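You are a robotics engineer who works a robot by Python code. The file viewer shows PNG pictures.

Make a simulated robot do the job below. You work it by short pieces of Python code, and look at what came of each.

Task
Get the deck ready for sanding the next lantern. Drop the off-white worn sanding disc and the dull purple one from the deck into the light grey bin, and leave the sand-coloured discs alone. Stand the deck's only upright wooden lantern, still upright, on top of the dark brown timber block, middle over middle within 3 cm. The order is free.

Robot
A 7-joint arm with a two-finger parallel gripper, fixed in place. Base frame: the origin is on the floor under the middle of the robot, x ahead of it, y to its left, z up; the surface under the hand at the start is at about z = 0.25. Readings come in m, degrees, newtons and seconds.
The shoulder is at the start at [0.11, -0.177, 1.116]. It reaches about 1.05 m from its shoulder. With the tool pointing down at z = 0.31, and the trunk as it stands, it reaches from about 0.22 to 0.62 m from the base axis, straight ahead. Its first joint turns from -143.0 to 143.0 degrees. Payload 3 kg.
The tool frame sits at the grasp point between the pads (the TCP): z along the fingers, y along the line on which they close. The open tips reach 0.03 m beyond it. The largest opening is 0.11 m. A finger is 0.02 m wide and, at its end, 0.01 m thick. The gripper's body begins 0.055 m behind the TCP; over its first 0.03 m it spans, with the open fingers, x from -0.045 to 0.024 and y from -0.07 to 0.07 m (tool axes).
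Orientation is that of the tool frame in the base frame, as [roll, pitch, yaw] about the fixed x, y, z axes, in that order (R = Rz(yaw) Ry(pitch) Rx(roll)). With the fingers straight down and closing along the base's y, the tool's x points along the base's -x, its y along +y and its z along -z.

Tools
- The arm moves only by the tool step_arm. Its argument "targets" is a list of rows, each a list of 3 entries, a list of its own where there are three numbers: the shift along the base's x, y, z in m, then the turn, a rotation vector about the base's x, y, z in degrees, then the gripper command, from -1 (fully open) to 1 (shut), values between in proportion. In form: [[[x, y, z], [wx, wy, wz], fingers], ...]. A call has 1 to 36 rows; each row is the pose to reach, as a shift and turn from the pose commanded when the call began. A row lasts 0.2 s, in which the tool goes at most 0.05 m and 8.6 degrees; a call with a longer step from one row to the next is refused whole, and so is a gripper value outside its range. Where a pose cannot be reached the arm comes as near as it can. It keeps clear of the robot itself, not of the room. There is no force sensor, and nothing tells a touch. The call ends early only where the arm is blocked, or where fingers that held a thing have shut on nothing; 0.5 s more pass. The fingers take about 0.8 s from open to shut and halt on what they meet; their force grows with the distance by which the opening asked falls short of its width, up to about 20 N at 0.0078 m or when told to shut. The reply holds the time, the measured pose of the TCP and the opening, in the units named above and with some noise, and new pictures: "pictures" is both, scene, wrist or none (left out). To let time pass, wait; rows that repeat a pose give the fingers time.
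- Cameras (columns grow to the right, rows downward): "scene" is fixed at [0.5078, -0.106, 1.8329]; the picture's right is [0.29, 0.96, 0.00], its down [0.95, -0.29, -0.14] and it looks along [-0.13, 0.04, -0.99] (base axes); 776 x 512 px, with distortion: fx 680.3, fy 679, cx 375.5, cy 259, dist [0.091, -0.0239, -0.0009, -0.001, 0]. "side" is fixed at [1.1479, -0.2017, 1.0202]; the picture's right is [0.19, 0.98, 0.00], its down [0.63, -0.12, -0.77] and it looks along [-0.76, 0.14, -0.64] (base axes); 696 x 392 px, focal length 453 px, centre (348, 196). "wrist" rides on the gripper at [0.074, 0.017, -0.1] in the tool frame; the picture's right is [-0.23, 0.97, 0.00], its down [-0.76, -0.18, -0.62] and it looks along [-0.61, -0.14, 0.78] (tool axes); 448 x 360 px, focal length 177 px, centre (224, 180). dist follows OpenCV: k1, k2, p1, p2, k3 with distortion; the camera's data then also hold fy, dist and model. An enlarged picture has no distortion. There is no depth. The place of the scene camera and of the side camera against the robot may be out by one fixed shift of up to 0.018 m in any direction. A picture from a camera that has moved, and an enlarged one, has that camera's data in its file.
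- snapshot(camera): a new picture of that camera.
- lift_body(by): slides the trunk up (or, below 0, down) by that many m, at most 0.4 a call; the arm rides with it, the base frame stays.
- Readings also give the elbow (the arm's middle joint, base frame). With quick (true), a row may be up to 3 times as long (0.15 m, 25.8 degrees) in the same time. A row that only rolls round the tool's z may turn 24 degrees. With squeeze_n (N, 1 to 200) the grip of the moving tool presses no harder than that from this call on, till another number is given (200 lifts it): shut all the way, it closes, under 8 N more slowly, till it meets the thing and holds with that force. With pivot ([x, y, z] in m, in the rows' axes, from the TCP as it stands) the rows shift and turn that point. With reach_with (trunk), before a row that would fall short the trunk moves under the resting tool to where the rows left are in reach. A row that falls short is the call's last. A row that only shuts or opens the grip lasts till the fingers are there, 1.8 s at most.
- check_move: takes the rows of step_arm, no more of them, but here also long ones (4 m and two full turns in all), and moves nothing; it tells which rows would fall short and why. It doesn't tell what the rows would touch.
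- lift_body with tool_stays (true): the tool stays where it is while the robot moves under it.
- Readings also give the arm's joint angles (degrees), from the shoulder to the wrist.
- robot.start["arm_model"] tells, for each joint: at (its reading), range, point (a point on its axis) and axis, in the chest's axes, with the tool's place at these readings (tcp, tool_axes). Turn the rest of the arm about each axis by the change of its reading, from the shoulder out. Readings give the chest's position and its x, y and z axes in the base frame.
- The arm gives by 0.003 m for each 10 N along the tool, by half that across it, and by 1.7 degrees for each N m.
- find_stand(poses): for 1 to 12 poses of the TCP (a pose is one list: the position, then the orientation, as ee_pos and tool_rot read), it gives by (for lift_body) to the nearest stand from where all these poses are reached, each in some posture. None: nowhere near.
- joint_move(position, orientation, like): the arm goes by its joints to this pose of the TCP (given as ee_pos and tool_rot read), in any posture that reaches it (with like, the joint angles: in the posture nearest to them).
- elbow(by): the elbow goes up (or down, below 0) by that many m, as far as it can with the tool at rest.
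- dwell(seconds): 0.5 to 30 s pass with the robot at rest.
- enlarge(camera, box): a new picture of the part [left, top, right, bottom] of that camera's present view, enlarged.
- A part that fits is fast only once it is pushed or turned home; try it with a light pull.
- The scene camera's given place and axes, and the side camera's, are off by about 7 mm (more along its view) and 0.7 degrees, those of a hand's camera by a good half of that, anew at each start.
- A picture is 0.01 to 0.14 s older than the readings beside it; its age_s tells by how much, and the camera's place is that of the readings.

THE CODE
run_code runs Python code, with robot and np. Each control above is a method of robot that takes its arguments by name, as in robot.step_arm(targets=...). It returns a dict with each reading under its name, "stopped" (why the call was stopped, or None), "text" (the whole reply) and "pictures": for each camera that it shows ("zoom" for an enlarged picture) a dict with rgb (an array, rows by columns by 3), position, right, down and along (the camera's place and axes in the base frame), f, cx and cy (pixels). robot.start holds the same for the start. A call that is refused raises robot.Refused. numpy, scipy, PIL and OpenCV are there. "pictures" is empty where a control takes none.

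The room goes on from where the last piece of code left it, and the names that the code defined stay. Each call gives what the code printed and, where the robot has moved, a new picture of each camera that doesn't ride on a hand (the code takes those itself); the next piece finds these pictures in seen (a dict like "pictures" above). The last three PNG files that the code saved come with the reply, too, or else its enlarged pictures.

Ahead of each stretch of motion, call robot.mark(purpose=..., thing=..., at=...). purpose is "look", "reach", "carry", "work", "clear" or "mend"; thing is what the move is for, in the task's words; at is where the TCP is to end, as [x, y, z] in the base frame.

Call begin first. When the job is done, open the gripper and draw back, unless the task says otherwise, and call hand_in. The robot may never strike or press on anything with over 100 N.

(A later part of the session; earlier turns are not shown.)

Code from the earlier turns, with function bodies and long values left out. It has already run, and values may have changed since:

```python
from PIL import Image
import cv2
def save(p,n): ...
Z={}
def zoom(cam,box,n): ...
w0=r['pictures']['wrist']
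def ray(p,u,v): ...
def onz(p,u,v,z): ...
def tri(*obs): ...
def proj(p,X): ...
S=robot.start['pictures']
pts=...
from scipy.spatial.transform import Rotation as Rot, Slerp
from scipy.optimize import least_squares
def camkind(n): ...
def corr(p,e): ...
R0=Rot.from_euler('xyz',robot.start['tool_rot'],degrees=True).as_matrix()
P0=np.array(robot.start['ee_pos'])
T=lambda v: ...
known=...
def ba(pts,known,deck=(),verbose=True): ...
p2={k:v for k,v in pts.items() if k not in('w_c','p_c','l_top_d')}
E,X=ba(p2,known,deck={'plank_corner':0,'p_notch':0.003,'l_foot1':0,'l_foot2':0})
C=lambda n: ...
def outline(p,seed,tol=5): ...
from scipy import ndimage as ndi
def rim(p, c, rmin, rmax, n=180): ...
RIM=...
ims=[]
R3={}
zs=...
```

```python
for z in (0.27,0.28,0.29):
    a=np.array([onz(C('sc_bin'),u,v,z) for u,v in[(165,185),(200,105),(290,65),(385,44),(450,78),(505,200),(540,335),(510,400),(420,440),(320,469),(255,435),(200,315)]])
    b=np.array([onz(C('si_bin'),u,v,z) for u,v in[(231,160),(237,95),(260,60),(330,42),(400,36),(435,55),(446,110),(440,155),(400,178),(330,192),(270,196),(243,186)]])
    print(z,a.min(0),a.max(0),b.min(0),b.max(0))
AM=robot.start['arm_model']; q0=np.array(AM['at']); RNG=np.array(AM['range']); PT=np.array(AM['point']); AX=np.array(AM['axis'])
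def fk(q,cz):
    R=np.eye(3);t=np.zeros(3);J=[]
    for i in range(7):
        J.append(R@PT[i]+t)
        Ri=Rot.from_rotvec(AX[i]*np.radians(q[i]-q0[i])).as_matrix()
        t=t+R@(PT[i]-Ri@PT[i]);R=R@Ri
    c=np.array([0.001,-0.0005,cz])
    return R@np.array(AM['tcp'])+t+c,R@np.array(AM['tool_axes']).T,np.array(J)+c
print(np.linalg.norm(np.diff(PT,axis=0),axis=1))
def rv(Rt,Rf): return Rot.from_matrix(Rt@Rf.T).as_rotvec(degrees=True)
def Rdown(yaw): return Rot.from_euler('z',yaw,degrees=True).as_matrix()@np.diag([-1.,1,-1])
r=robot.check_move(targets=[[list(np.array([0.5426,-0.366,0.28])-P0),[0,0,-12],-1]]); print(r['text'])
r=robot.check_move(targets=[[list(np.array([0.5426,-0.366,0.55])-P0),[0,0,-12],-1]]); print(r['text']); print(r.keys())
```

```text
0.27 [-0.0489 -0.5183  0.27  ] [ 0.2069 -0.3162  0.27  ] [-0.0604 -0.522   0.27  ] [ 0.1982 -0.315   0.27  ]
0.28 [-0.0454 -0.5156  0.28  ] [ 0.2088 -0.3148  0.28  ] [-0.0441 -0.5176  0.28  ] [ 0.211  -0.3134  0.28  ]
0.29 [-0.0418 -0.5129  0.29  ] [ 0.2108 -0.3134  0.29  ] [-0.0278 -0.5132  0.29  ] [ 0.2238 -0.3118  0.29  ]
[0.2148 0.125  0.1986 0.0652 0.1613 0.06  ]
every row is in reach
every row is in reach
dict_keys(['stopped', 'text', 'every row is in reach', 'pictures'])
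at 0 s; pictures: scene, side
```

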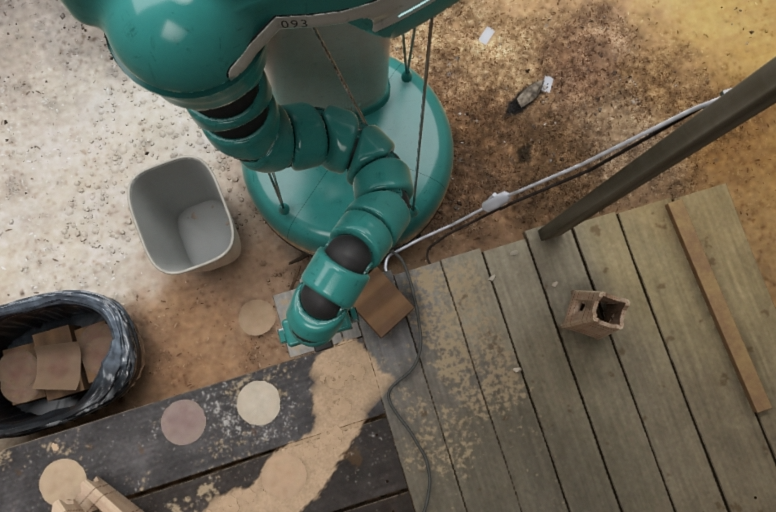

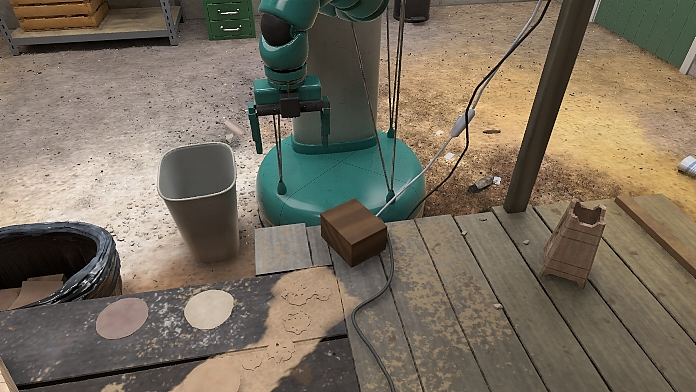

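```python
def rodr(v):
    a=np.linalg.norm(v)
    if a<1e-12: return np.eye(3)
    k=v/a;K=np.array([[0,-k[2],k[1]],[k[2],0,-k[0]],[-k[1],k[0],0]]);return np.eye(3)+np.sin(a)*K+(1-np.cos(a))*K@K
TCP0=np.array(AM['tcp']);TA=np.array(AM['tool_axes']).T
def fk(q,cz):
    R=np.eye(3);t=np.zeros(3);J=[]
    for i in range(7):
        J.append(R@PT[i]+t);Ri=rodr(AX[i]*np.radians(q[i]-q0[i]));t=t+R@(PT[i]-Ri@PT[i]);R=R@Ri
    c=np.array([0.001,-0.0005,cz]); return R@TCP0+t+c,R@TA,np.array(J)+c
MID=RNG.mean(1);HW=np.diff(RNG,axis=1)[:,0]/2
def ik(P,R,cz,qi,w=0.002,wn=0.0):
    def f(q):
        p,r,_=fk(q,cz); return np.r_[p-P,0.15*(r-R).ravel(),w*((q-MID)/HW)**3,wn*(q-qi)/HW]
    s=least_squares(f,np.clip(qi,RNG[:,0]+.01,RNG[:,1]-.01),bounds=(RNG[:,0],RNG[:,1]),x_scale=HW,max_nfev=60)
    p,r,J=fk(s.x,cz); return s.x,np.linalg.norm(p-P),np.linalg.norm(rv(r,R)),J
import time;t=time.time()
for name,P,yaw in [('white',[0.5426,-0.366,0.28],-12),('purple',[0.533,-0.534,0.28],-20),('bin',[0.11,-0.42,0.33],-60),('bin2',[0.12,-0.43,0.36],-20)]:
    for cz in(1.03,0.98,0.93,0.88,0.83):
        q,e,a,J=ik(np.array(P),Rdown(yaw),cz,q0); print(name,cz,q.round(0),round(e,4),round(a,1),J[3].round(2))
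print(time.time()-t)
for P,y in (([0.533,-0.534,0.28],-20),([0.11,-0.42,0.33],-40)):
    print(robot.check_move(targets=[[list(np.array([0.5426,-0.366,0.28])-P0),[0,0,-12],-1],[list(np.array(P)-P0),[0,0,y],-1]])['text'])
```

```text
white 1.03 [ 37.   3.  -7.  16. -12. -20. -20.] 0.0945 12.5 [ 0.32 -0.25  0.7 ]
white 0.98 [ 36.   4.  -7.  16. -12. -22. -18.] 0.0645 10.0 [ 0.33 -0.26  0.66]
white 0.93 [ 35.   6.  -7.  16. -13. -25. -17.] 0.0393 7.0 [ 0.34 -0.26  0.63]
white 0.88 [ 35.   8.  -7.  16. -13. -28. -16.] 0.0191 3.9 [ 0.36 -0.27  0.6 ]
white 0.83 [ 35.   9.  -8.  16. -13. -30. -16.] 0.0035 0.8 [ 0.37 -0.28  0.58]
purple 1.03 [ 54.   4.  -7.  16. -11. -19. -29.] 0.1431 18.0 [ 0.29 -0.32  0.71]
purple 0.98 [ 53.   5.  -7.  16. -11. -21. -27.] 0.1134 16.5 [ 0.3  -0.33  0.67]
purple 0.93 [ 52.   7.  -7.  16. -12. -23. -26.] 0.0877 14.6 [ 0.31 -0.33  0.64]
purple 0.88 [ 52.   8.  -7.  16. -12. -26. -25.] 0.0664 12.4 [ 0.32 -0.34  0.61]
purple 0.83 [ 51.  10.  -8.  16. -12. -28. -25.] 0.0495 10.2 [ 0.33 -0.35  0.58]
bin 1.03 [103.  -9. -20.  30. -35. -29. -61.] 0.0 0.0 [ 0.2  -0.27  0.64]
bin 0.98 [ 93.  -9. -25.  34. -44. -32. -67.] 0.0 0.0 [ 0.23 -0.26  0.61]
bin 0.93 [ 86.  -5. -36.  37. -68. -32. -80.] 0.002 0.5 [ 0.26 -0.3   0.61]
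bin 0.88 [ 83.  -2. -36.  37. -79. -35. -80.] 0.0161 4.8 [ 0.27 -0.32  0.58]
bin 0.83 [ 81.   1. -36.  37. -91. -37. -81.] 0.0242 8.1 [ 0.28 -0.34  0.56]
bin2 1.03 [  95.   -8.  -23.   32.  -40.  -31. -101.] 0.0 0.0 [ 0.22 -0.26  0.65]
bin2 0.98 [  86.   -7.  -26.   36.  -49.  -34. -106.] 0.0 0.0 [ 0.24 -0.26  0.61]
bin2 0.93 [  82.   -3.  -36.   37.  -74.  -34. -118.] 0.0074 2.1 [ 0.27 -0.31  0.62]
bin2 0.88 [  80.    0.  -36.   37.  -86.  -36. -118.] 0.0178 5.7 [ 0.28 -0.33  0.6 ]
bin2 0.83 [  78.    4.  -36.   37.  -98.  -38. -121.] 0.0233 8.1 [ 0.29 -0.35  0.58]
0.4493086338043213
would fall short: row 2 (row 2: the arm can't take that pose from this posture; short by 0.07 m and 3.0 degrees; the last pose is in reach with the trunk moved by -0.1 m; with reach_with the robot looks for a place from which the rows are in reach)
every row is in reach
at 0 s; pictures: scene, side
```

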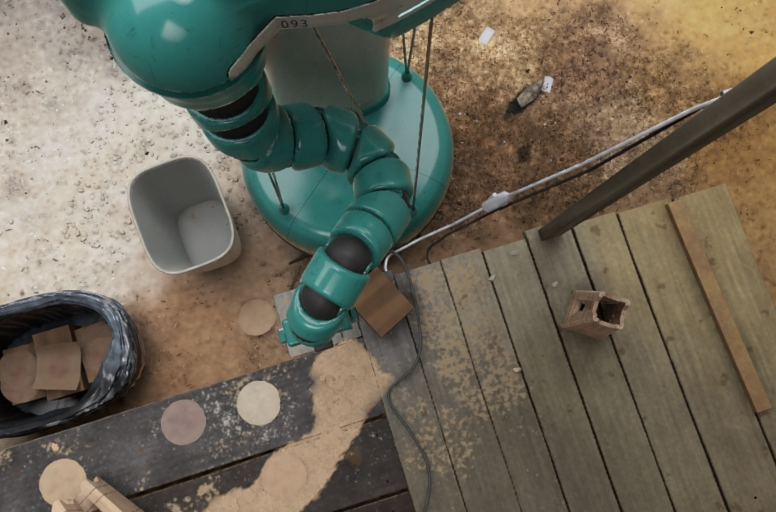

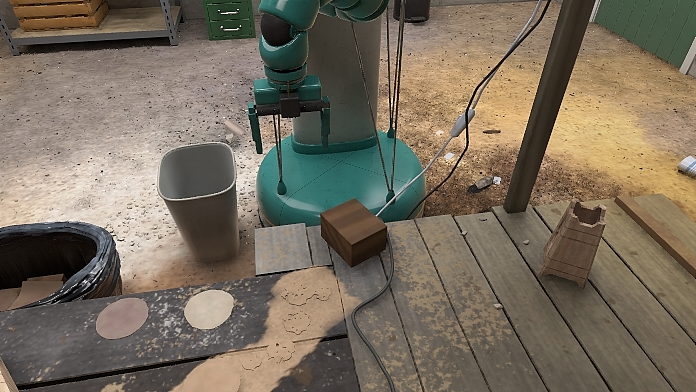

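```python
for i in range(3):
    r=robot.snapshot(camera='wrist'); print(r['text'].replace('\n',' | ')[:200], r['pictures']['wrist']['position'],r['pictures']['wrist']['along'])
from scipy.interpolate import CubicSpline, PchipInterpolator
cmdP=P0.copy(); cmdR=Rdown(0); grip=-1.0
def plan(wps,v=0.04,w=7.0,P=None,R=None,g0=None,nmin=2):
    """wps: list of (pos,R,grip). smooth path, eased at both ends"""
    P=cmdP if P is None else P; R=cmdR if R is None else R; g0=grip if g0 is None else g0
    Ps=np.array([P]+[np.array(a[0],float) for a in wps]); Rs=[R]+[a[1] for a in wps]; G=[g0]+[a[2] for a in wps]
    seg=[max(np.linalg.norm(Ps[i+1]-Ps[i])/v,np.linalg.norm(rv(Rs[i+1],Rs[i]))/w,1e-3) for i in range(len(wps))]
    s=np.r_[0,np.cumsum(seg)]; sp=PchipInterpolator(s,Ps); sl=Slerp(s,Rot.from_matrix(Rs))
    ss=np.linspace(0,s[-1],400); ss[-1]=s[-1]; pp=sp(ss); rr=sl(ss)
    d=np.maximum(np.linalg.norm(np.diff(pp,axis=0),axis=1)/v,np.degrees((rr[1:]*rr[:-1].inv()).magnitude())/w); L=np.r_[0,np.cumsum(d+1e-9)]
    n=nmin
    while True:
        k=np.arange(n); vel=np.minimum(1,np.minimum(k+0.8,n-k-0.4)/2.2)
        if vel.sum()>=L[-1]: break
        n+=1
    u=np.clip(np.interp(np.cumsum(vel)/vel.sum()*L[-1],L,ss),0,s[-1])
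    return [(sp(x),sl(x).as_matrix(),float(np.interp(x,s,G))) for x in u]
def rows(path): return [[[float(x) for x in p-cmdP],[float(x) for x in rv(R,cmdR)],float(g)] for p,R,g in path]
def show(r): print({k:r.get(k) for k in('stopped','t','ee_pos','tool_rot','width','joint angles','elbow','chest position','trunk travel left (down, up)')})
def go(path,pictures='none',**kw):
    global cmdP,cmdR,grip,last
    r=robot.step_arm(targets=rows(path),pictures=pictures,**kw); last=r; show(r)
    cmdP,cmdR,grip=np.array(path[-1][0]),path[-1][1],path[-1][2]
    print('err',np.array(r['ee_pos'])-cmdP,rv(Rot.from_euler('xyz',r['tool_rot'],degrees=True).as_matrix(),cmdR))
    if r['stopped']: print(r['text'])
    return r
pa=plan([([0.53,-0.345,0.40],Rdown(-12),-1),([0.5426,-0.3655,0.315],Rdown(-12),-1)])
print(len(pa),robot.check_move(targets=rows(pa))['text'])
def Rlean(az,lean,flip=False):
    # tool z leans outward along azimuth az; lean 0 = down
    R=Rot.from_euler('z',az,degrees=True).as_matrix()@Rot.from_euler('y',-lean,degrees=True).as_matrix()@Rdown(180 if flip else 0); return R
def pose(P,R): return [float(x) for x in P]+[float(x) for x in Rot.from_matrix(R).as_euler('xyz',degrees=True)]
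for lean in(40,50,55,60,65,70,80,88):
  for flip in(False,True):
    print(lean,flip,robot.find_stand(poses=[pose([0.566,0.399,0.385],Rlean(55,lean,flip))])['text'],[robot.find_stand(poses=[pose([0.408,-0.046,0.46],Rlean(az,lean,flip))])['text'] for az in(55,25,0)])
```

```text
taken [ 0.3667 -0.1477  0.6808] [ 0.6047 -0.1413 -0.7837]
taken [ 0.3667 -0.1477  0.6808] [ 0.6047 -0.1413 -0.7837]
taken [ 0.3667 -0.1477  0.6808] [ 0.6047 -0.1413 -0.7837]
11 every row is in reach
40 False by: -0.3 ['by: 0.0', 'by: 0.0', 'by: 0.0']
40 True by: -0.3 ['by: 0.0', 'by: 0.0', 'by: 0.0']
50 False by: -0.3 ['by: 0.0', 'by: 0.0', 'by: 0.0']
50 True by: -0.3 ['by: 0.0', 'by: 0.0', 'by: 0.0']
55 False by: -0.3 ['by: 0.0', 'by: 0.0', 'by: 0.0']
55 True by: -0.3 ['by: 0.0', 'by: 0.0', 'by: 0.0']
60 False by: -0.3 ['by: 0.0', 'by: 0.0', 'by: 0.0']
60 True by: -0.3 ['by: 0.0', 'by: 0.0', 'by: 0.0']
65 False by: -0.3 ['by: 0.0', 'by: 0.0', 'by: -0.1']
65 True by: -0.3 ['by: 0.0', 'by: 0.0', 'by: 0.0']
70 False by: -0.3 ['by: 0.0', 'by: 0.0', 'by: -0.1']
70 True by: -0.3 ['by: 0.0', 'by: 0.0', 'by: 0.0']
80 False by: -0.3 ['by: 0.0', 'by: 0.0', 'by: -0.1']
80 True by: -0.3 ['by: 0.0', 'by: 0.0', 'by: 0.0']
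88 False by: -0.3 ['by: 0.0', 'by: 0.0', 'by: -0.1']
88 True by: -0.3 ['by: 0.0', 'by: 0.0', 'by: 0.0']
at 0 s; pictures: scene, side
```

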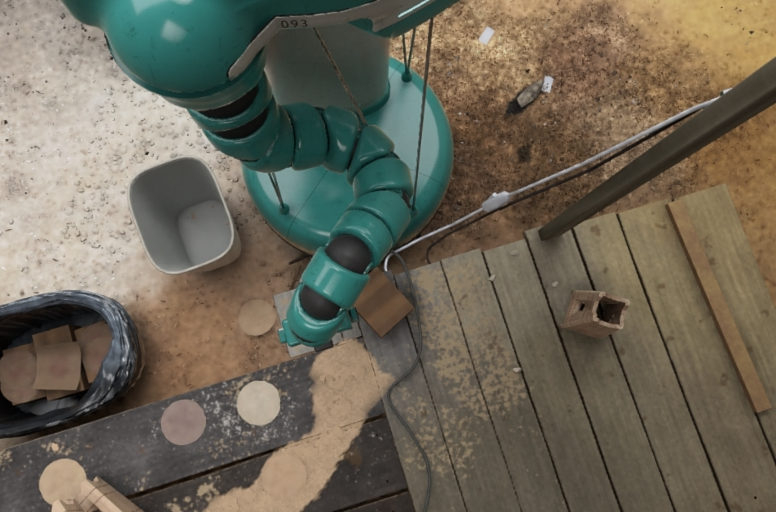

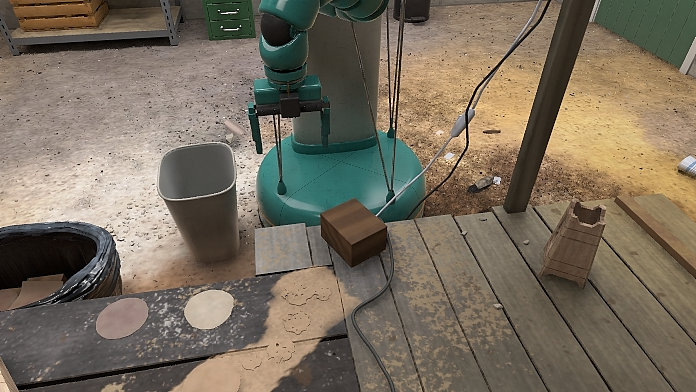

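```python
W=pose([0.5426,-0.366,0.28],Rdown(-12)); Pu=pose([0.533,-0.534,0.279],Rdown(-20))
for B,R in [([0.11,-0.42,0.33],Rdown(-60)),([0.11,-0.42,0.30],Rdown(-60)),([0.10,-0.42,0.27],Rdown(-60)),([0.11,-0.42,0.33],Rlean(-80,-20)),([0.11,-0.42,0.33],Rlean(-20,-25))]:
    b=pose(B,R); print(B,robot.find_stand(poses=[b])['text'],robot.find_stand(poses=[W,b])['text'],robot.find_stand(poses=[W,Pu,b])['text'])
for lean in(10,20,25,30,35): print(lean,robot.find_stand(poses=[pose([0.566,0.399,0.385],Rlean(55,lean))])['text'])
print(robot.start['text'])
```

```text
[0.11, -0.42, 0.33] by: 0.0 by: -0.1 by: -0.1
[0.11, -0.42, 0.3] by: 0.0 by: -0.1 by: -0.1
[0.1, -0.42, 0.27] by: -0.1 by: -0.1 by: -0.1
[0.11, -0.42, 0.33] by: 0.0 by: -0.2 by: -0.2
[0.11, -0.42, 0.33] by: 0.0 by: -0.2 by: -0.2
10 by: -0.4
20 by: -0.4
25 by: -0.4
30 by: -0.3
35 by: -0.3
t: 0.0
ee_pos: [0.4389, -0.1664, 0.5795]
tool_rot: [179.8, -0.2, -179.9]
width: 0.1102
joint angles: [-10.0, 4.8, -32.9, 36.6, -89.2, -39.3, -49.3]
elbow: [0.2968, -0.0026, 0.7838]
trunk travel left (down, up): [-0.423, 0.467]
chest position: [0.0011, -0.0005, 1.0301]
chest axes: [[1.0, 0.0, -0.001], [0.0, 1.0, 0.001], [0.001, -0.001, 1.0]]
at 0 s; pictures: scene, side
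```

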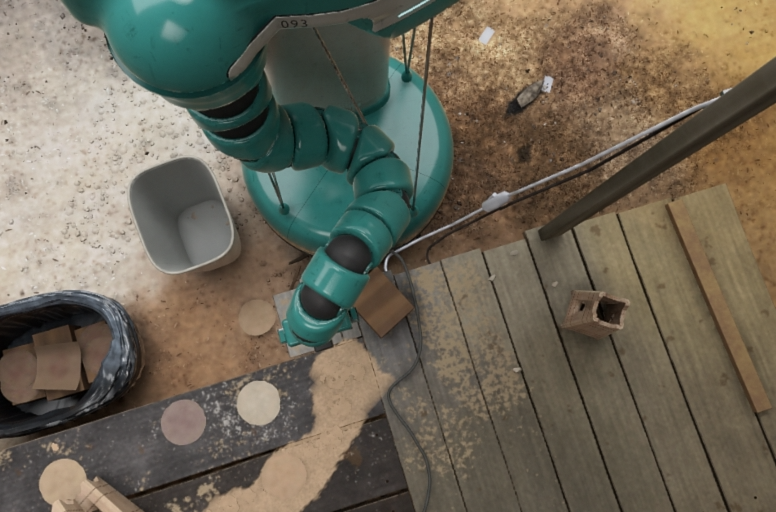

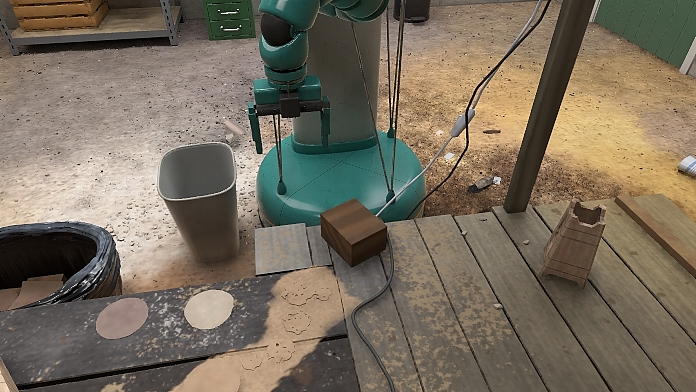

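```python
robot.mark(purpose='reach',thing='off-white worn sanding disc',at=[0.5426,-0.3655,0.282])
r=robot.lift_body(by=-0.15); show(r)
def Rof(r): return Rot.from_euler('xyz',r['tool_rot'],degrees=True).as_matrix()
RD={'w0':robot.start}
def wsnap(n,r):
    p=robot.snapshot(camera='wrist')['pictures']['wrist']; Z[n]=p; RD[n]=r; return p
def zoom(cam,box,n,sv=True):
    p=robot.enlarge(camera=cam,box=[int(x) for x in box])['pictures']['zoom']; Z[n]=p
    if sv: save(p,n+'.png')
    return p
wsnap('w1',r)
zoom('wrist',[20,140,170,260],'w1_d',False)
cmdP=(np.array(r['ee_pos'])+P0+[0,0,-0.15])/2
pa=plan([([0.528,-0.338,0.375],Rdown(-12),-1),([0.5426,-0.3655,0.315],Rdown(-12),-1)])
c=robot.check_move(targets=rows(pa))['text']; print(c)
if c.startswith('every'):
    r=go(pa); save(wsnap('w2',r),'w2.png'); zoom('wrist',[130,50,320,202],'w2_d')
```

```text
{'stopped': None, 't': 2.5, 'ee_pos': [0.4375, -0.1666, 0.4297], 'tool_rot': [179.8, -0.2, -179.9], 'width': 0.1102, 'joint angles': [-10.0, 4.9, -32.8, 36.6, -89.2, -39.4, -49.4], 'elbow': [0.2983, -0.0037, 0.6296], 'chest position': [0.0009, -0.0007, 0.8802], 'trunk travel left (down, up)': [-0.273, 0.617]}
every row is in reach
{'stopped': None, 't': 5.4, 'ee_pos': [0.5413, -0.3641, 0.3156], 'tool_rot': [-179.9, 0.0, 167.9], 'width': 0.1102, 'joint angles': [50.6, 5.0, -28.8, 21.5, -56.8, -34.2, -35.0], 'elbow': [0.3913, -0.2052, 0.5618], 'chest position': [0.0016, 0.0001, 0.8802], 'trunk travel left (down, up)': [-0.273, 0.617]}
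err [-0.0013  0.0014  0.0006] [-0.0978  0.0209 -0.1   ]
at 5 s; pictures: scene, side, w2.png, w2_d.png
```

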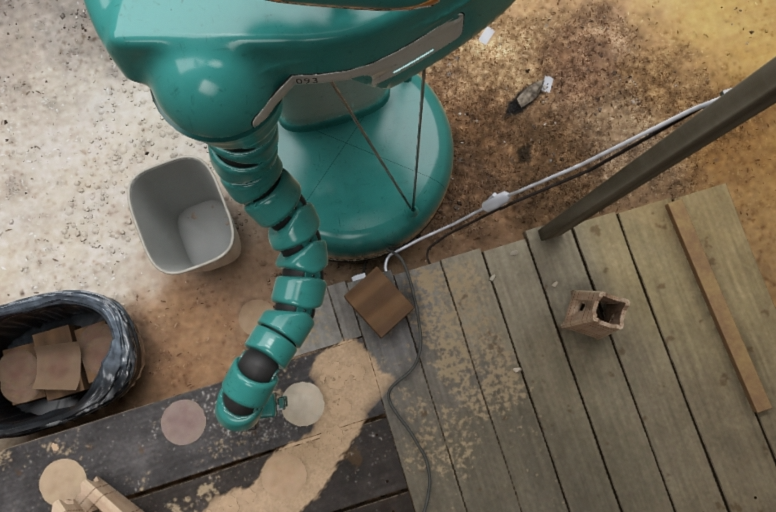

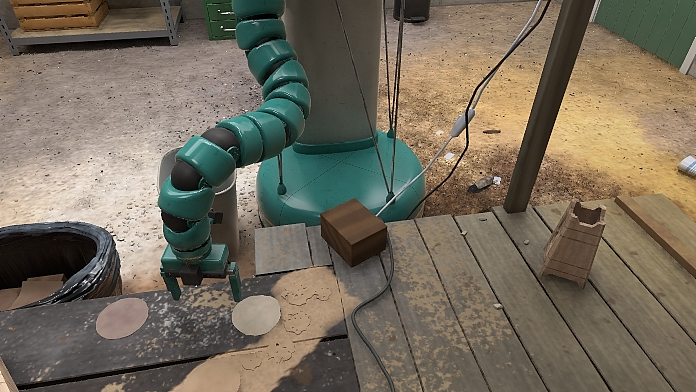

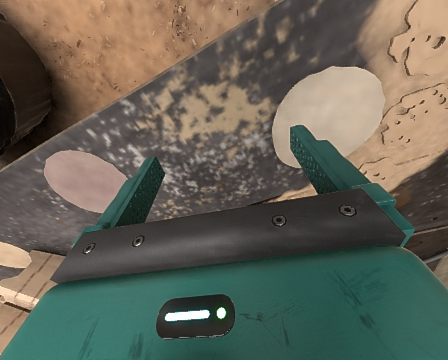

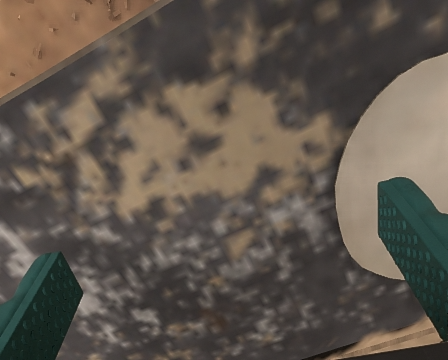

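```python
zoom('scene',[258,366,348,441],'sc_w2',False); zoom('side',[216,285,296,345],'si_w2',False); zoom('wrist',[255,55,405,175],'w2_w',False)
zoom('side',[150,255,260,315],'si_f2',False)
def mont(ns,fn,h=400):
    ims=[Z[n]['rgb'] if isinstance(n,str) else n for n in ns]; H=max(i.shape[0] for i in ims)
    Image.fromarray(np.hstack([np.pad(i,((0,H-i.shape[0]),(0,0),(0,0))) for i in ims])).save(fn)
mont(['sc_w2','w1'],'m1.png'); mont(['si_w2','si_f2'],'m2.png'); save(Z['w2_w'],'w2_w.png')
print(onz(C('sc0'),303,404,0.254),onz(C('si0'),256,315,0.254))
```

```text
[ 0.5744 -0.2716  0.254 ] [ 0.5754 -0.2734  0.254 ]
at 5 s; pictures: m1.png, m2.png, w2_w.png
```

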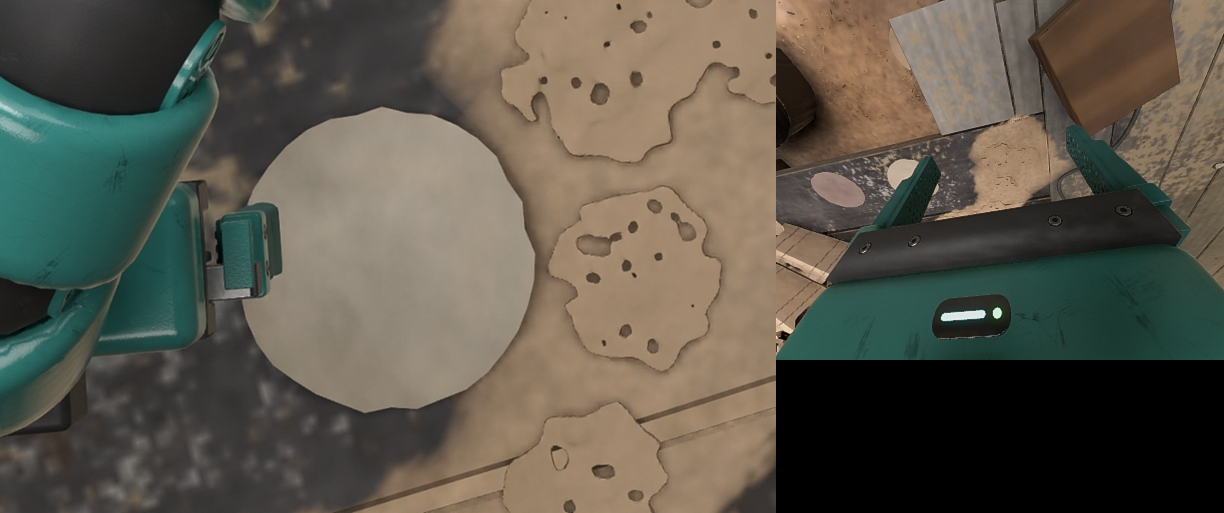

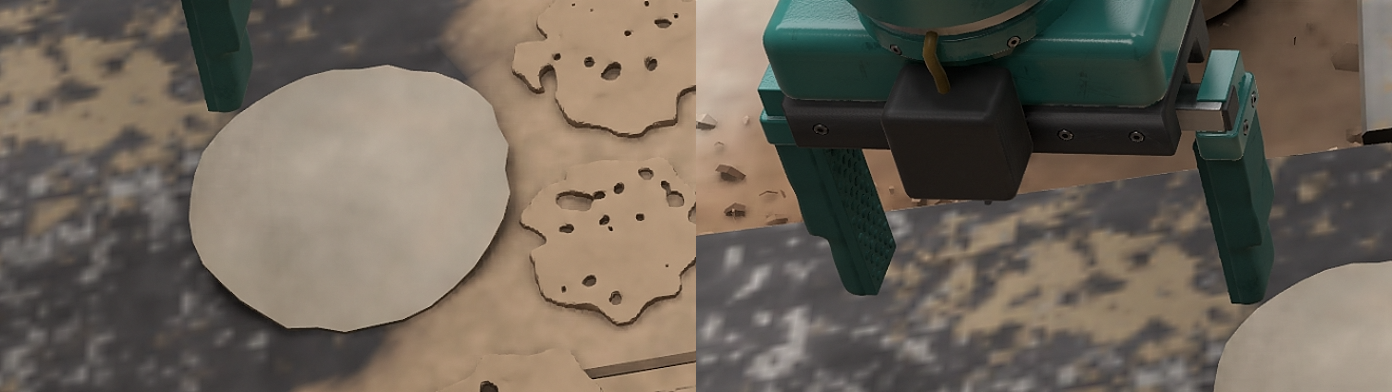

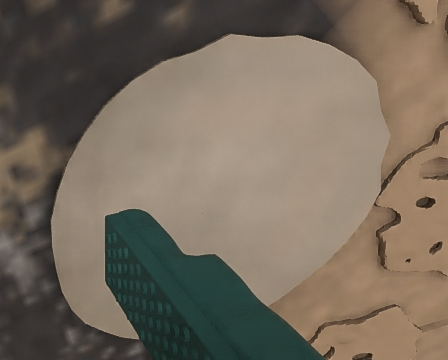

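```python
r2=RD['w2']
def camfix(p,r,P,R):
    # re-express a wrist picture with a better estimate (P,R) of the tool pose
    q=dict(p); Rr=Rof(r); Pr=np.array(r['ee_pos']); D=R@Rr.T
    q['position']=P+D@(p['position']-Pr)
    for k in('right','down','along'): q[k]=D@p[k]
    return q
for n in('w0','w1','w2'): print(Rof(RD[n]).T@(Z[n]['position']-RD[n]['ee_pos']),Rof(RD[n]).T@Z[n]['along'])
T2=lambda v:np.array(r2['ee_pos'])+Rof(r2)@np.array(v)
known2=known+[('si_f2',180,295,T2([-0.01,-0.055,0.03])),('si_f2',535,303,T2([-0.01,0.055,0.03]))]
for n,u,v,Xk in known2[-2:]: print(u,v,proj(C(n),Xk))
p3=dict(p2); p3.update({'A':[('sc_w2',382,107),('si_w2',387,65),('w2_w',231,34)],'B':[('sc_w2',365,412),('si_w2',345,331)],
'h1':[('sc_w2',594,244),('si_w2',575,201),('w2_w',425,203)],'h2':[('sc_w2',593,277),('si_w2',567,228),('w2_w',436,247)]})
for k in('A','B','h1','h2'): print(k,*tri(*[(C(n),a,b) for n,a,b in p3[k]]))
def ortho(p,x0,x1,y0,y1,z,res=0.0004):
    xs=np.arange(x0,x1,res);ys=np.arange(y0,y1,res);G=np.stack(np.meshgrid(xs,ys,indexing='ij')+[np.full((len(xs),len(ys)),z)] if isinstance(np.meshgrid(xs,ys),list) else list(np.meshgrid(xs,ys,indexing='ij'))+[np.full((len(xs),len(ys)),z)],-1)
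    uv=proj(p,G).astype(np.float32)-0.5; return cv2.remap(p['rgb'],uv[...,0],uv[...,1],cv2.INTER_LINEAR)
def shift(a,b,m=15):
    f=lambda i:(lambda g:cv2.GaussianBlur(g,(0,0),1.2)-cv2.GaussianBlur(g,(0,0),12))(cv2.cvtColor(i,cv2.COLOR_RGB2GRAY).astype(np.float32))
    c=cv2.matchTemplate(f(b),f(a)[m:-m,m:-m],cv2.TM_CCOEFF_NORMED); i,j=np.unravel_index(c.argmax(),c.shape)
    d=lambda l,m_,r_:0.5*(l-r_)/(l-2*m_+r_)
    if 0<i<2*m and 0<j<2*m: return np.array([i-m+d(*c[i-1:i+2,j]),j-m+d(*c[i,j-1:j+2])])*0.4,round(float(c.max()),2)
    return None,c.max()
for z in(0.246,0.248,0.25,0.252,0.254):
    b=(0.505,0.565,-0.41,-0.34,z); print(z,shift(ortho(C('w2_d'),*b),ortho(C('si_f2'),*b)))
print('--'); E,X=ba(p3,known2,deck={'plank_corner':0,'p_notch':0.002,'l_foot1':0,'l_foot2':0})
for z in(0.248,0.25,0.252,0.254):
    b=(0.505,0.565,-0.41,-0.34,z); print(z,shift(ortho(C('w2_d'),*b),ortho(C('si_f2'),*b)))
    b=(0.50,0.58,-0.478,-0.422,z); print('   sc-si',shift(ortho(C('sc_d'),*b),ortho(C('si_d'),*b)))
RIM['sc_w2']=rim(Z['sc_w2'],(388,260),130,175); RIM['si_w2']=rim(Z['si_w2'],(350,198),105,195)
cs,ci=C('sc_w2'),C('si_w2'); poly=RIM['si_w2'].astype(np.float32); out=[]
for u,v in RIM['sc_w2']:
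    P=np.array([onz(cs,u,v,z) for z in zs]); q=proj(ci,P)
    dd=np.abs([cv2.pointPolygonTest(poly,(float(a),float(b)),True) for a,b in q]); out.append(P[np.argmin(dd)])
out=np.array(out)
s=least_squares(lambda x:np.linalg.norm(out[:,:2]-x[:2],axis=1)-x[2],[0.575,-0.272,0.049],loss='cauchy',f_scale=0.0007); print(s.x)
ang=np.degrees(np.arctan2(*(out[:,:2]-s.x[:2])[:,[1,0]].T)); print([(int(a),round(float(z),4)) for a,z in zip(ang[::6],out[::6,2])])
```

```text
[ 0.0725  0.0192 -0.101 ] [-0.6072 -0.1451  0.7811]
[ 0.0733  0.0182 -0.1006] [-0.608  -0.1442  0.7808]
[ 0.0735  0.0171 -0.1002] [-0.6071 -0.1383  0.7824]
180 295 [177.0794 300.0343]
535 303 [529.3286 309.0316]
A [ 0.5255 -0.2606  0.2503] [0.0011, 0.0012, 0.0015]
B [ 0.6193 -0.2843  0.2497] [0.0082, 0.0082]
h1 [ 0.5923 -0.208   0.2548] [0.0041, 0.0031, 0.0069]
h2 [ 0.6037 -0.2104  0.2614] [0.0053, 0.002, 0.006]
0.246 (array([-5.2151,  1.8652]), 0.77)
0.248 (array([-2.8388,  1.7533]), 0.75)
0.25 (array([-0.4888,  1.646 ]), 0.73)
0.252 (array([1.8274, 1.5563]), 0.71)
0.254 (array([4.0571, 1.4923]), 0.67)
--
cost 97.60552107339606 135 deck 0.24739977792397674 0.0018563660779223193
{'sc': array([ 0.0004, -0.0091,  0.0031, -0.0097,  0.0159,  0.002 ]), 'si': array([-0.0012,  0.0033, -0.0035, -0.0014,  0.0088, -0.0018]), 'w': array([-0.0001, -0.0006,  0.0009, -0.0011,  0.0028,  0.001 ])}
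blk_near [ 0.4864 -0.0614  0.3219] [0.0013 0.0009 0.0017]
blk_right [0.4443 0.0285 0.3207] [0.0013 0.0012 0.0018]
blk_far [ 0.3335 -0.0233  0.3211] [0.0015 0.0013 0.0024]
blk_left [ 0.3748 -0.1145  0.3206] [0.0012 0.0015 0.002 ]
plank_corner [ 0.4679 -0.2724  0.2475] [0.0013 0.0009 0.0018]
w_notch [ 0.5825 -0.398   0.2521] [0.0012 0.0008 0.0017]
w_notch2 [ 0.5006 -0.3423  0.2511] [0.0012 0.0007 0.0016]
w_notch3 [ 0.5516 -0.3184  0.2575] [0.0012 0.0007 0.0016]
p_notch [ 0.4853 -0.5491  0.2515] [0.0015 0.001  0.0017]
p_notch2 [ 0.5214 -0.4884  0.2519] [0.0014 0.0009 0.0017]
stone [0.486  0.3643 0.2494] [0.0024 0.0025 0.0028]
l_foot1 [0.5858 0.3457 0.2455] [0.0024 0.0024 0.0027]
l_foot2 [0.6372 0.4165 0.247 ] [0.0026 0.0026 0.0021]
l_top_a [0.5329 0.4021 0.4159] [0.0024 0.0023 0.0022]
l_top_b [0.5651 0.4488 0.4158] [0.0025 0.0025 0.0022]
l_top_c [0.6133 0.4148 0.4188] [0.0024 0.0023 0.0021]
A [ 0.5261 -0.2605  0.2486] [0.0008 0.0007 0.0012]
B [ 0.6255 -0.2788  0.2529] [0.0012 0.0019 0.0017]
h1 [ 0.5918 -0.2072  0.2494] [0.0013 0.0008 0.0035]
h2 [ 0.6062 -0.2105  0.2589] [0.0018 0.0008 0.002 ]
0.248 (array([-0.25  , -0.1852]), 0.74)
   sc-si (array([-2.0726, -0.413 ]), 0.99)
0.25 (array([ 2.1401, -0.3156]), 0.73)
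   sc-si (array([-0.4372, -0.2138]), 0.99)
0.252 (array([ 4.406 , -0.4362]), 0.72)
   sc-si (array([ 1.214 , -0.0128]), 0.99)
0.254 (None, np.float32(0.635297))
   sc-si (array([2.8448, 0.1887]), 0.99)
[ 0.5757 -0.2733  0.0493]
[(72, 0.2588), (61, 0.2566), (49, 0.2554), (37, 0.2534), (26, 0.2526), (14, 0.2518), (2, 0.252), (-9, 0.2514), (-21, 0.2522), (-33, 0.2528), (-45, 0.254), (-58, 0.2552), (-70, 0.2554), (-82, 0.2516), (-96, 0.27), (-108, 0.2696), (-120, 0.264), (-131, 0.2594), (-142, 0.2524), (-154, 0.2512), (-166, 0.251), (-178, 0.2508), (168, 0.2508), (156, 0.2512), (144, 0.2524), (131, 0.2538), (119, 0.2548), (107, 0.254), (95, 0.2556), (83, 0.2428)]
at 5 s; pictures: none, as the robot has not moved
```

```python
p3=dict(p2); p3['A']=[('sc_w2',382,107),('si_w2',387,65),('w2_w',231,34)]
E,X=ba(p2,known2,deck={'plank_corner':0,'p_notch':0.002,'l_foot1':0,'l_foot2':0},verbose=False); print(E)
b=(0.51,0.65,-0.34,-0.17,0.253)
mont([ortho(C(n),*b) for n in('sc_w2','si_w2','w2_w')],'o.png')
for z in(0.248,0.25,0.252):
    b=(0.505,0.565,-0.41,-0.34,z); print(z,shift(ortho(C('w2_d'),*b),ortho(C('si_f2'),*b)))
    b=(0.50,0.58,-0.478,-0.422,z); print('   sc-si',shift(ortho(C('sc_d'),*b),ortho(C('si_d'),*b)))
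```

```text
{'sc': array([ 0.0044, -0.0031,  0.0095, -0.006 ,  0.0124, -0.0005]), 'si': array([ 0.0049,  0.0049,  0.0005,  0.0012,  0.0016, -0.0045]), 'w': array([-0.0003, -0.0006,  0.0025,  0.0002,  0.0018,  0.0028])}
0.248 (array([-0.8611,  0.8198]), 0.75)
   sc-si (array([-1.9129, -0.3821]), 1.0)
0.25 (array([1.4975, 0.7138]), 0.73)
   sc-si (array([-0.2623, -0.1686]), 0.99)
0.252 (array([3.7847, 0.6562]), 0.71)
   sc-si (array([1.3699, 0.0464]), 0.99)
at 5 s; pictures: o.png
```

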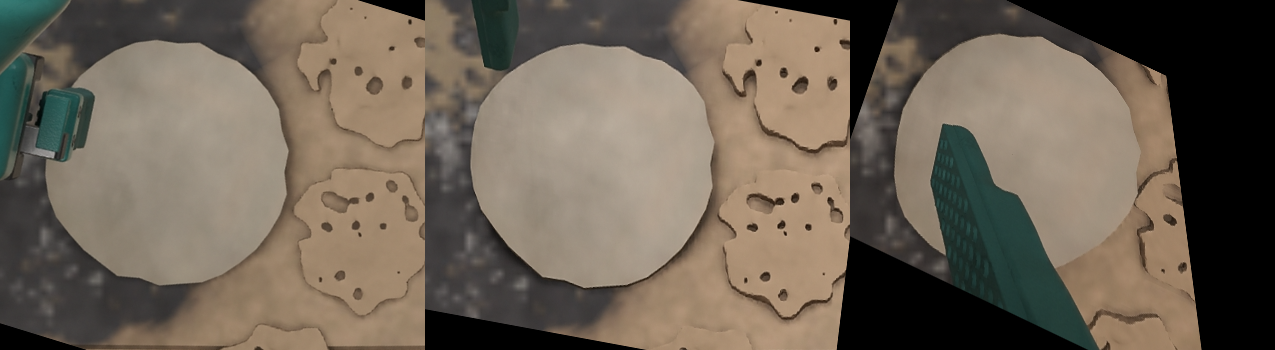

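```python
robot.mark(purpose='reach',thing='off-white worn sanding disc',at=[0.5752,-0.2732,0.282])
pa=plan([([0.571,-0.285,0.312],Rdown(7),-1),([0.5755,-0.2735,0.298],Rdown(8),-1)],v=0.035)
r=go(pa); save(wsnap('w3',r),'w3.png'); zoom('wrist',[130,50,320,202],'w3_d',False); zoom('side',[200,275,310,345],'si_3',False)
b=(0.505,0.645,-0.35,-0.196,0.257)
o=ortho(C('w3_d'),*b).copy()
for s in(-1,1):
    q=np.array([np.array(r['ee_pos'])+Rof(r)@[a,s*c,0.03] for a,c in[(-.01,.055),(.01,.055),(.01,.065),(-.01,.065)]])
    cv2.polylines(o,[np.round((q[:,[1,0]]-[b[2],b[0]])/0.0004).astype(np.int32)],True,(255,0,0))
mont(['w3_d',o,'si_3'],'o.png')
```

```text
{'stopped': None, 't': 7.7, 'ee_pos': [0.5753, -0.2725, 0.2986], 'tool_rot': [-179.9, 0.0, -171.9], 'width': 0.1102, 'joint angles': [42.4, 4.8, -29.2, 19.9, -56.6, -32.9, -41.7], 'elbow': [0.3939, -0.1533, 0.5577], 'chest position': [0.0017, 0.0003, 0.8803], 'trunk travel left (down, up)': [-0.273, 0.617]}
err [-0.0002  0.001   0.0006] [-0.099 -0.014  0.1  ]
at 8 s; pictures: scene, side, w3.png, o.png
```

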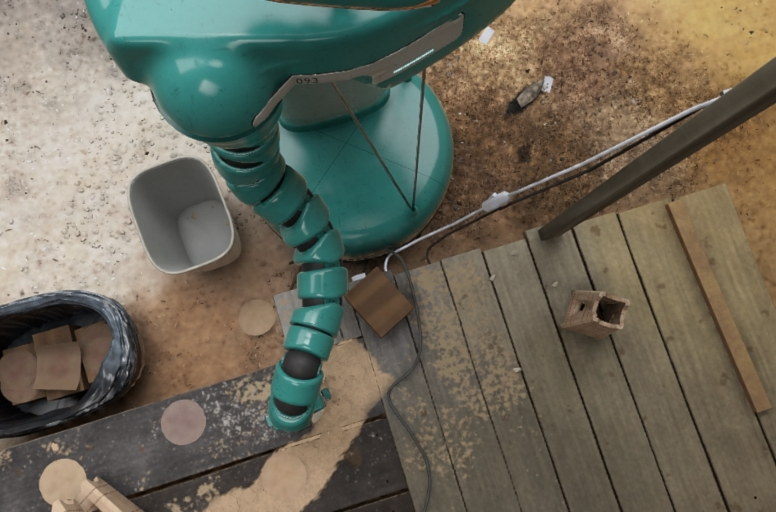

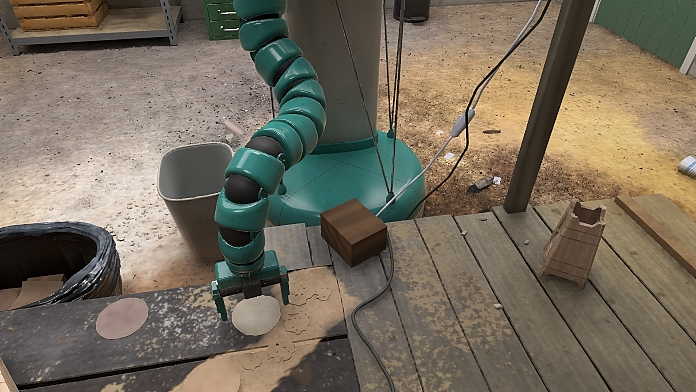

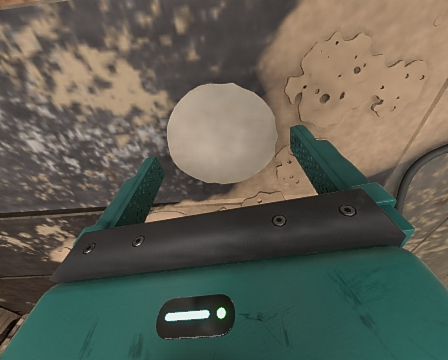

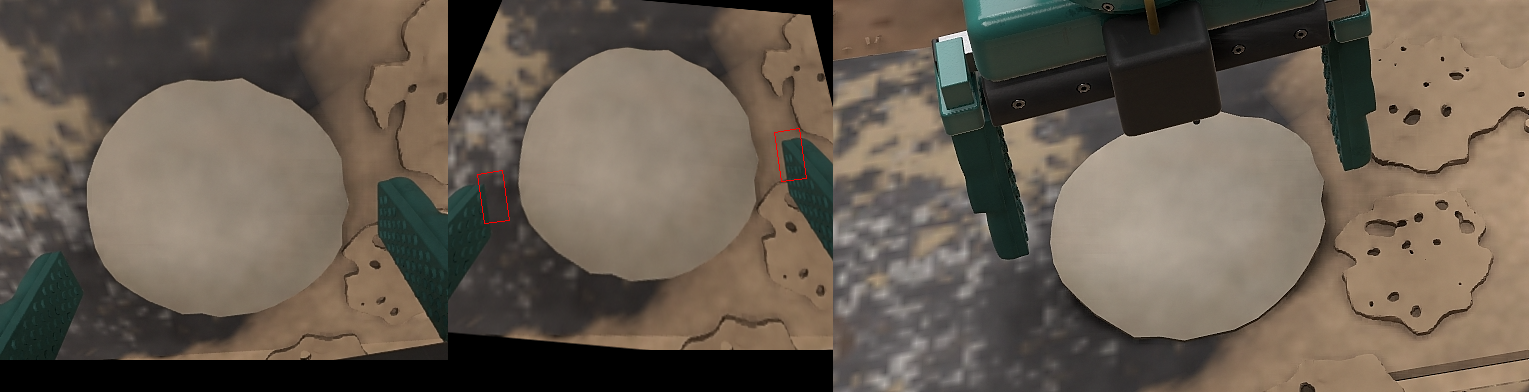

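```python
G=np.array([0.5748,-0.2748,0.2815])
pa=plan([(G,Rdown(8),-1)],v=0.012)+[(G,Rdown(8),1.0)]
r=go(pa,squeeze_n=10); wsnap('w4',r); zoom('wrist',[130,50,320,202],'w4_d',False); zoom('side',[200,275,310,345],'si_4',False); mont(['w4_d','si_4'],'o.png')
```

```text
{'stopped': None, 't': 10.0, 'ee_pos': [0.5735, -0.2762, 0.2836], 'tool_rot': [179.9, -0.2, -171.9], 'width': 0.0971, 'joint angles': [44.2, 4.8, -28.4, 19.0, -54.6, -32.2, -40.6], 'elbow': [0.3928, -0.1589, 0.545], 'chest position': [0.0017, 0.0003, 0.8803], 'trunk travel left (down, up)': [-0.273, 0.617]}
err [-0.0013 -0.0014  0.0021] [0.071  0.212  0.0998]
at 10 s; pictures: scene, side, o.png
```

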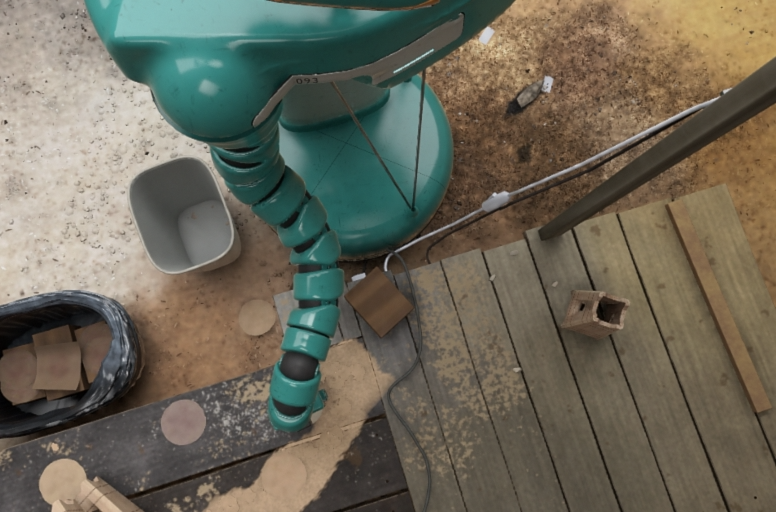

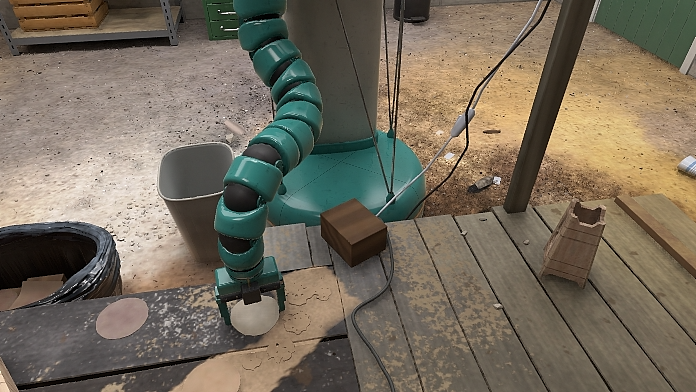

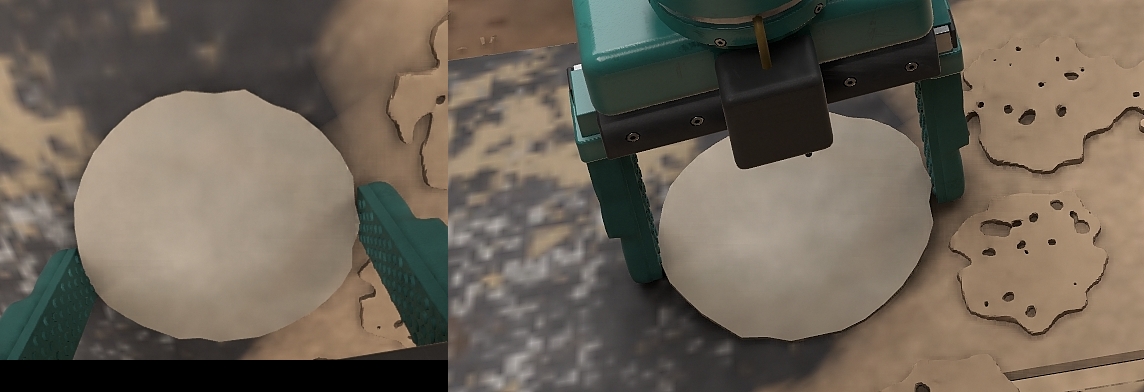

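```python
BIN=np.array([0.095,-0.418,0.315])
robot.mark(purpose='carry',thing='off-white worn sanding disc',at=list(BIN))
full=plan([(G+[0,0,0.025],Rdown(8),1),([0.55,-0.29,0.345],Rdown(4),1),([0.36,-0.39,0.365],Rdown(-18),1),([0.13,-0.417,0.35],Rdown(-42),1),(BIN,Rdown(-45),1)])
c=robot.check_move(targets=rows(full))['text']; print(len(full),c)
if c.startswith('every'):
    r=go(plan([(G+[0,0,0.025],Rdown(8),1),([0.55,-0.29,0.345],Rdown(4),1)],v=0.022))
    wsnap('w5',r); zoom('wrist',[130,50,320,202],'w5_d',False); zoom('side',[180,245,300,325],'si_5',False); mont(['w5_d','si_5'],'o.png')
```

```text
17 would fall short: row 11, 12, 13, 14, 15, 16, 17 (row 11: joint 3, 4 at its end (1 is at the shoulder); short by 0.029 m and 3.0 degrees; the last pose is in reach with the trunk moved by 0.05 m; with reach_with the robot looks for a place from which the rows are in reach)
at 10 s; pictures: scene, side
```

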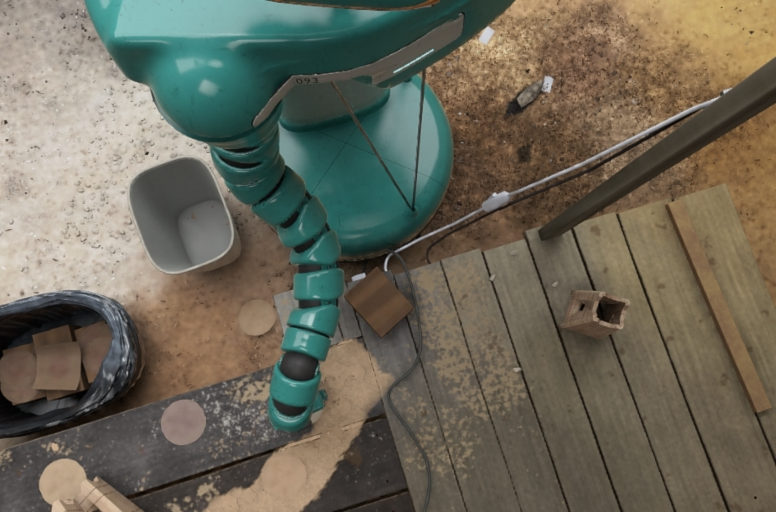

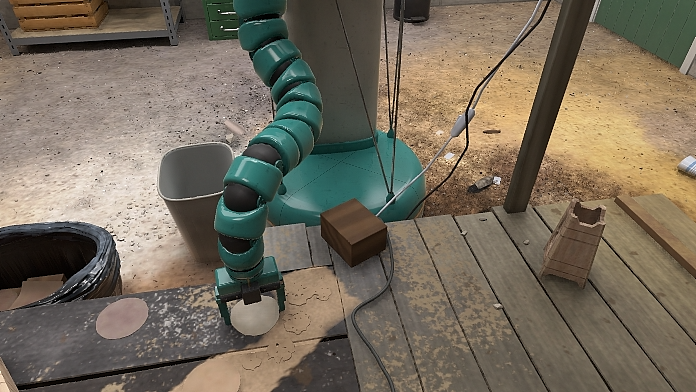

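```python
def tobin(G,y0,B,az,lean,mid):
    Rb=Rlean(az,lean); sl=Slerp([0,1],Rot.from_matrix([Rdown(y0),Rb])); f=lambda t:sl(t).as_matrix()
    return [(G+[0,0,0.025],f(0),1),(G+[-0.025,-0.012,0.06],f(0.05),1),(mid,f(0.5),1),(B+[0.05,-0.008,0.03],f(0.95),1),(B,Rb,1)]
for B in(np.array([0.11,-0.42,0.315]),):
  for az in(-30,-50,-70):
    for lean in(-10,-20,-30):
        full=plan(tobin(G,8,B,az,lean,[0.35,-0.43,0.355])); print(az,lean,len(full),robot.check_move(targets=rows(full))['text'][:150])
```

```text
-30 -10 17 every row is in reach
-30 -20 17 every row is in reach
-30 -30 17 every row is in reach
-50 -10 17 every row is in reach
-50 -20 17 every row is in reach
-50 -30 17 every row is in reach
-70 -10 17 every row is in reach
-70 -20 17 every row is in reach
-70 -30 17 would fall short: row 12, 13, 14 (row 12: joint 3, 6 at its end (1 is at the shoulder); short by 0.023 m and 5.0 degrees; another posture of the arm r
at 10 s; pictures: scene, side
```

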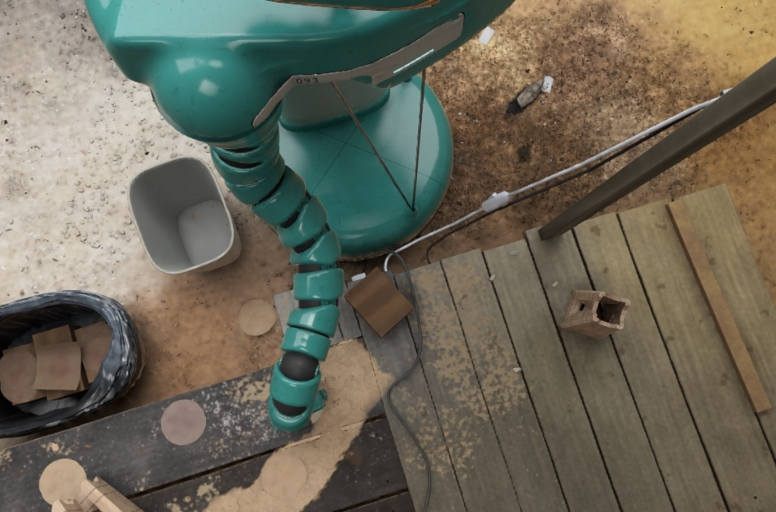

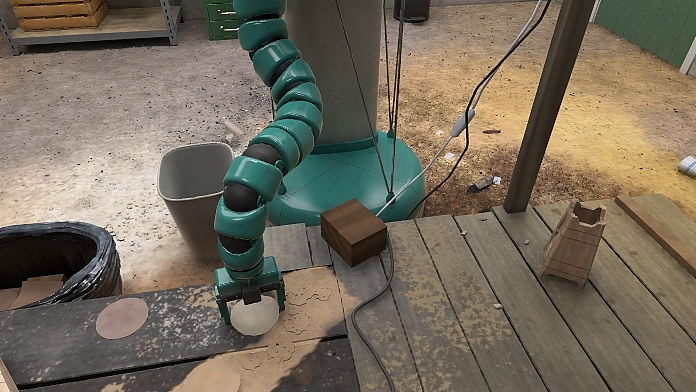

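```python
BIN=np.array([0.105,-0.42,0.315])
robot.mark(purpose='carry',thing='off-white worn sanding disc',at=list(BIN))
wp=tobin(G,8,BIN,-35,-15,[0.35,-0.43,0.355])
c=robot.check_move(targets=rows(plan(wp)))['text']; print(c)
if c.startswith('every'):
    r=go(plan(wp[:2],v=0.022))
    wsnap('w5',r); zoom('wrist',[130,50,320,202],'w5_d',False); zoom('side',[180,245,300,325],'si_5',False); mont(['w5_d','si_5'],'o.png')
```

```text
every row is in reach
{'stopped': None, 't': 11.8, 'ee_pos': [0.5499, -0.2884, 0.342], 'tool_rot': [179.5, -0.7, -173.9], 'width': 0.0971, 'joint angles': [35.8, 5.0, -29.1, 24.1, -60.0, -36.3, -47.7], 'elbow': [0.389, -0.143, 0.5758], 'chest position': [0.0016, 0.0003, 0.8803], 'trunk travel left (down, up)': [-0.273, 0.617]}
err [ 0.0001 -0.0016  0.0005] [0.2327 0.0048 0.2329]
at 12 s; pictures: scene, side, o.png
```

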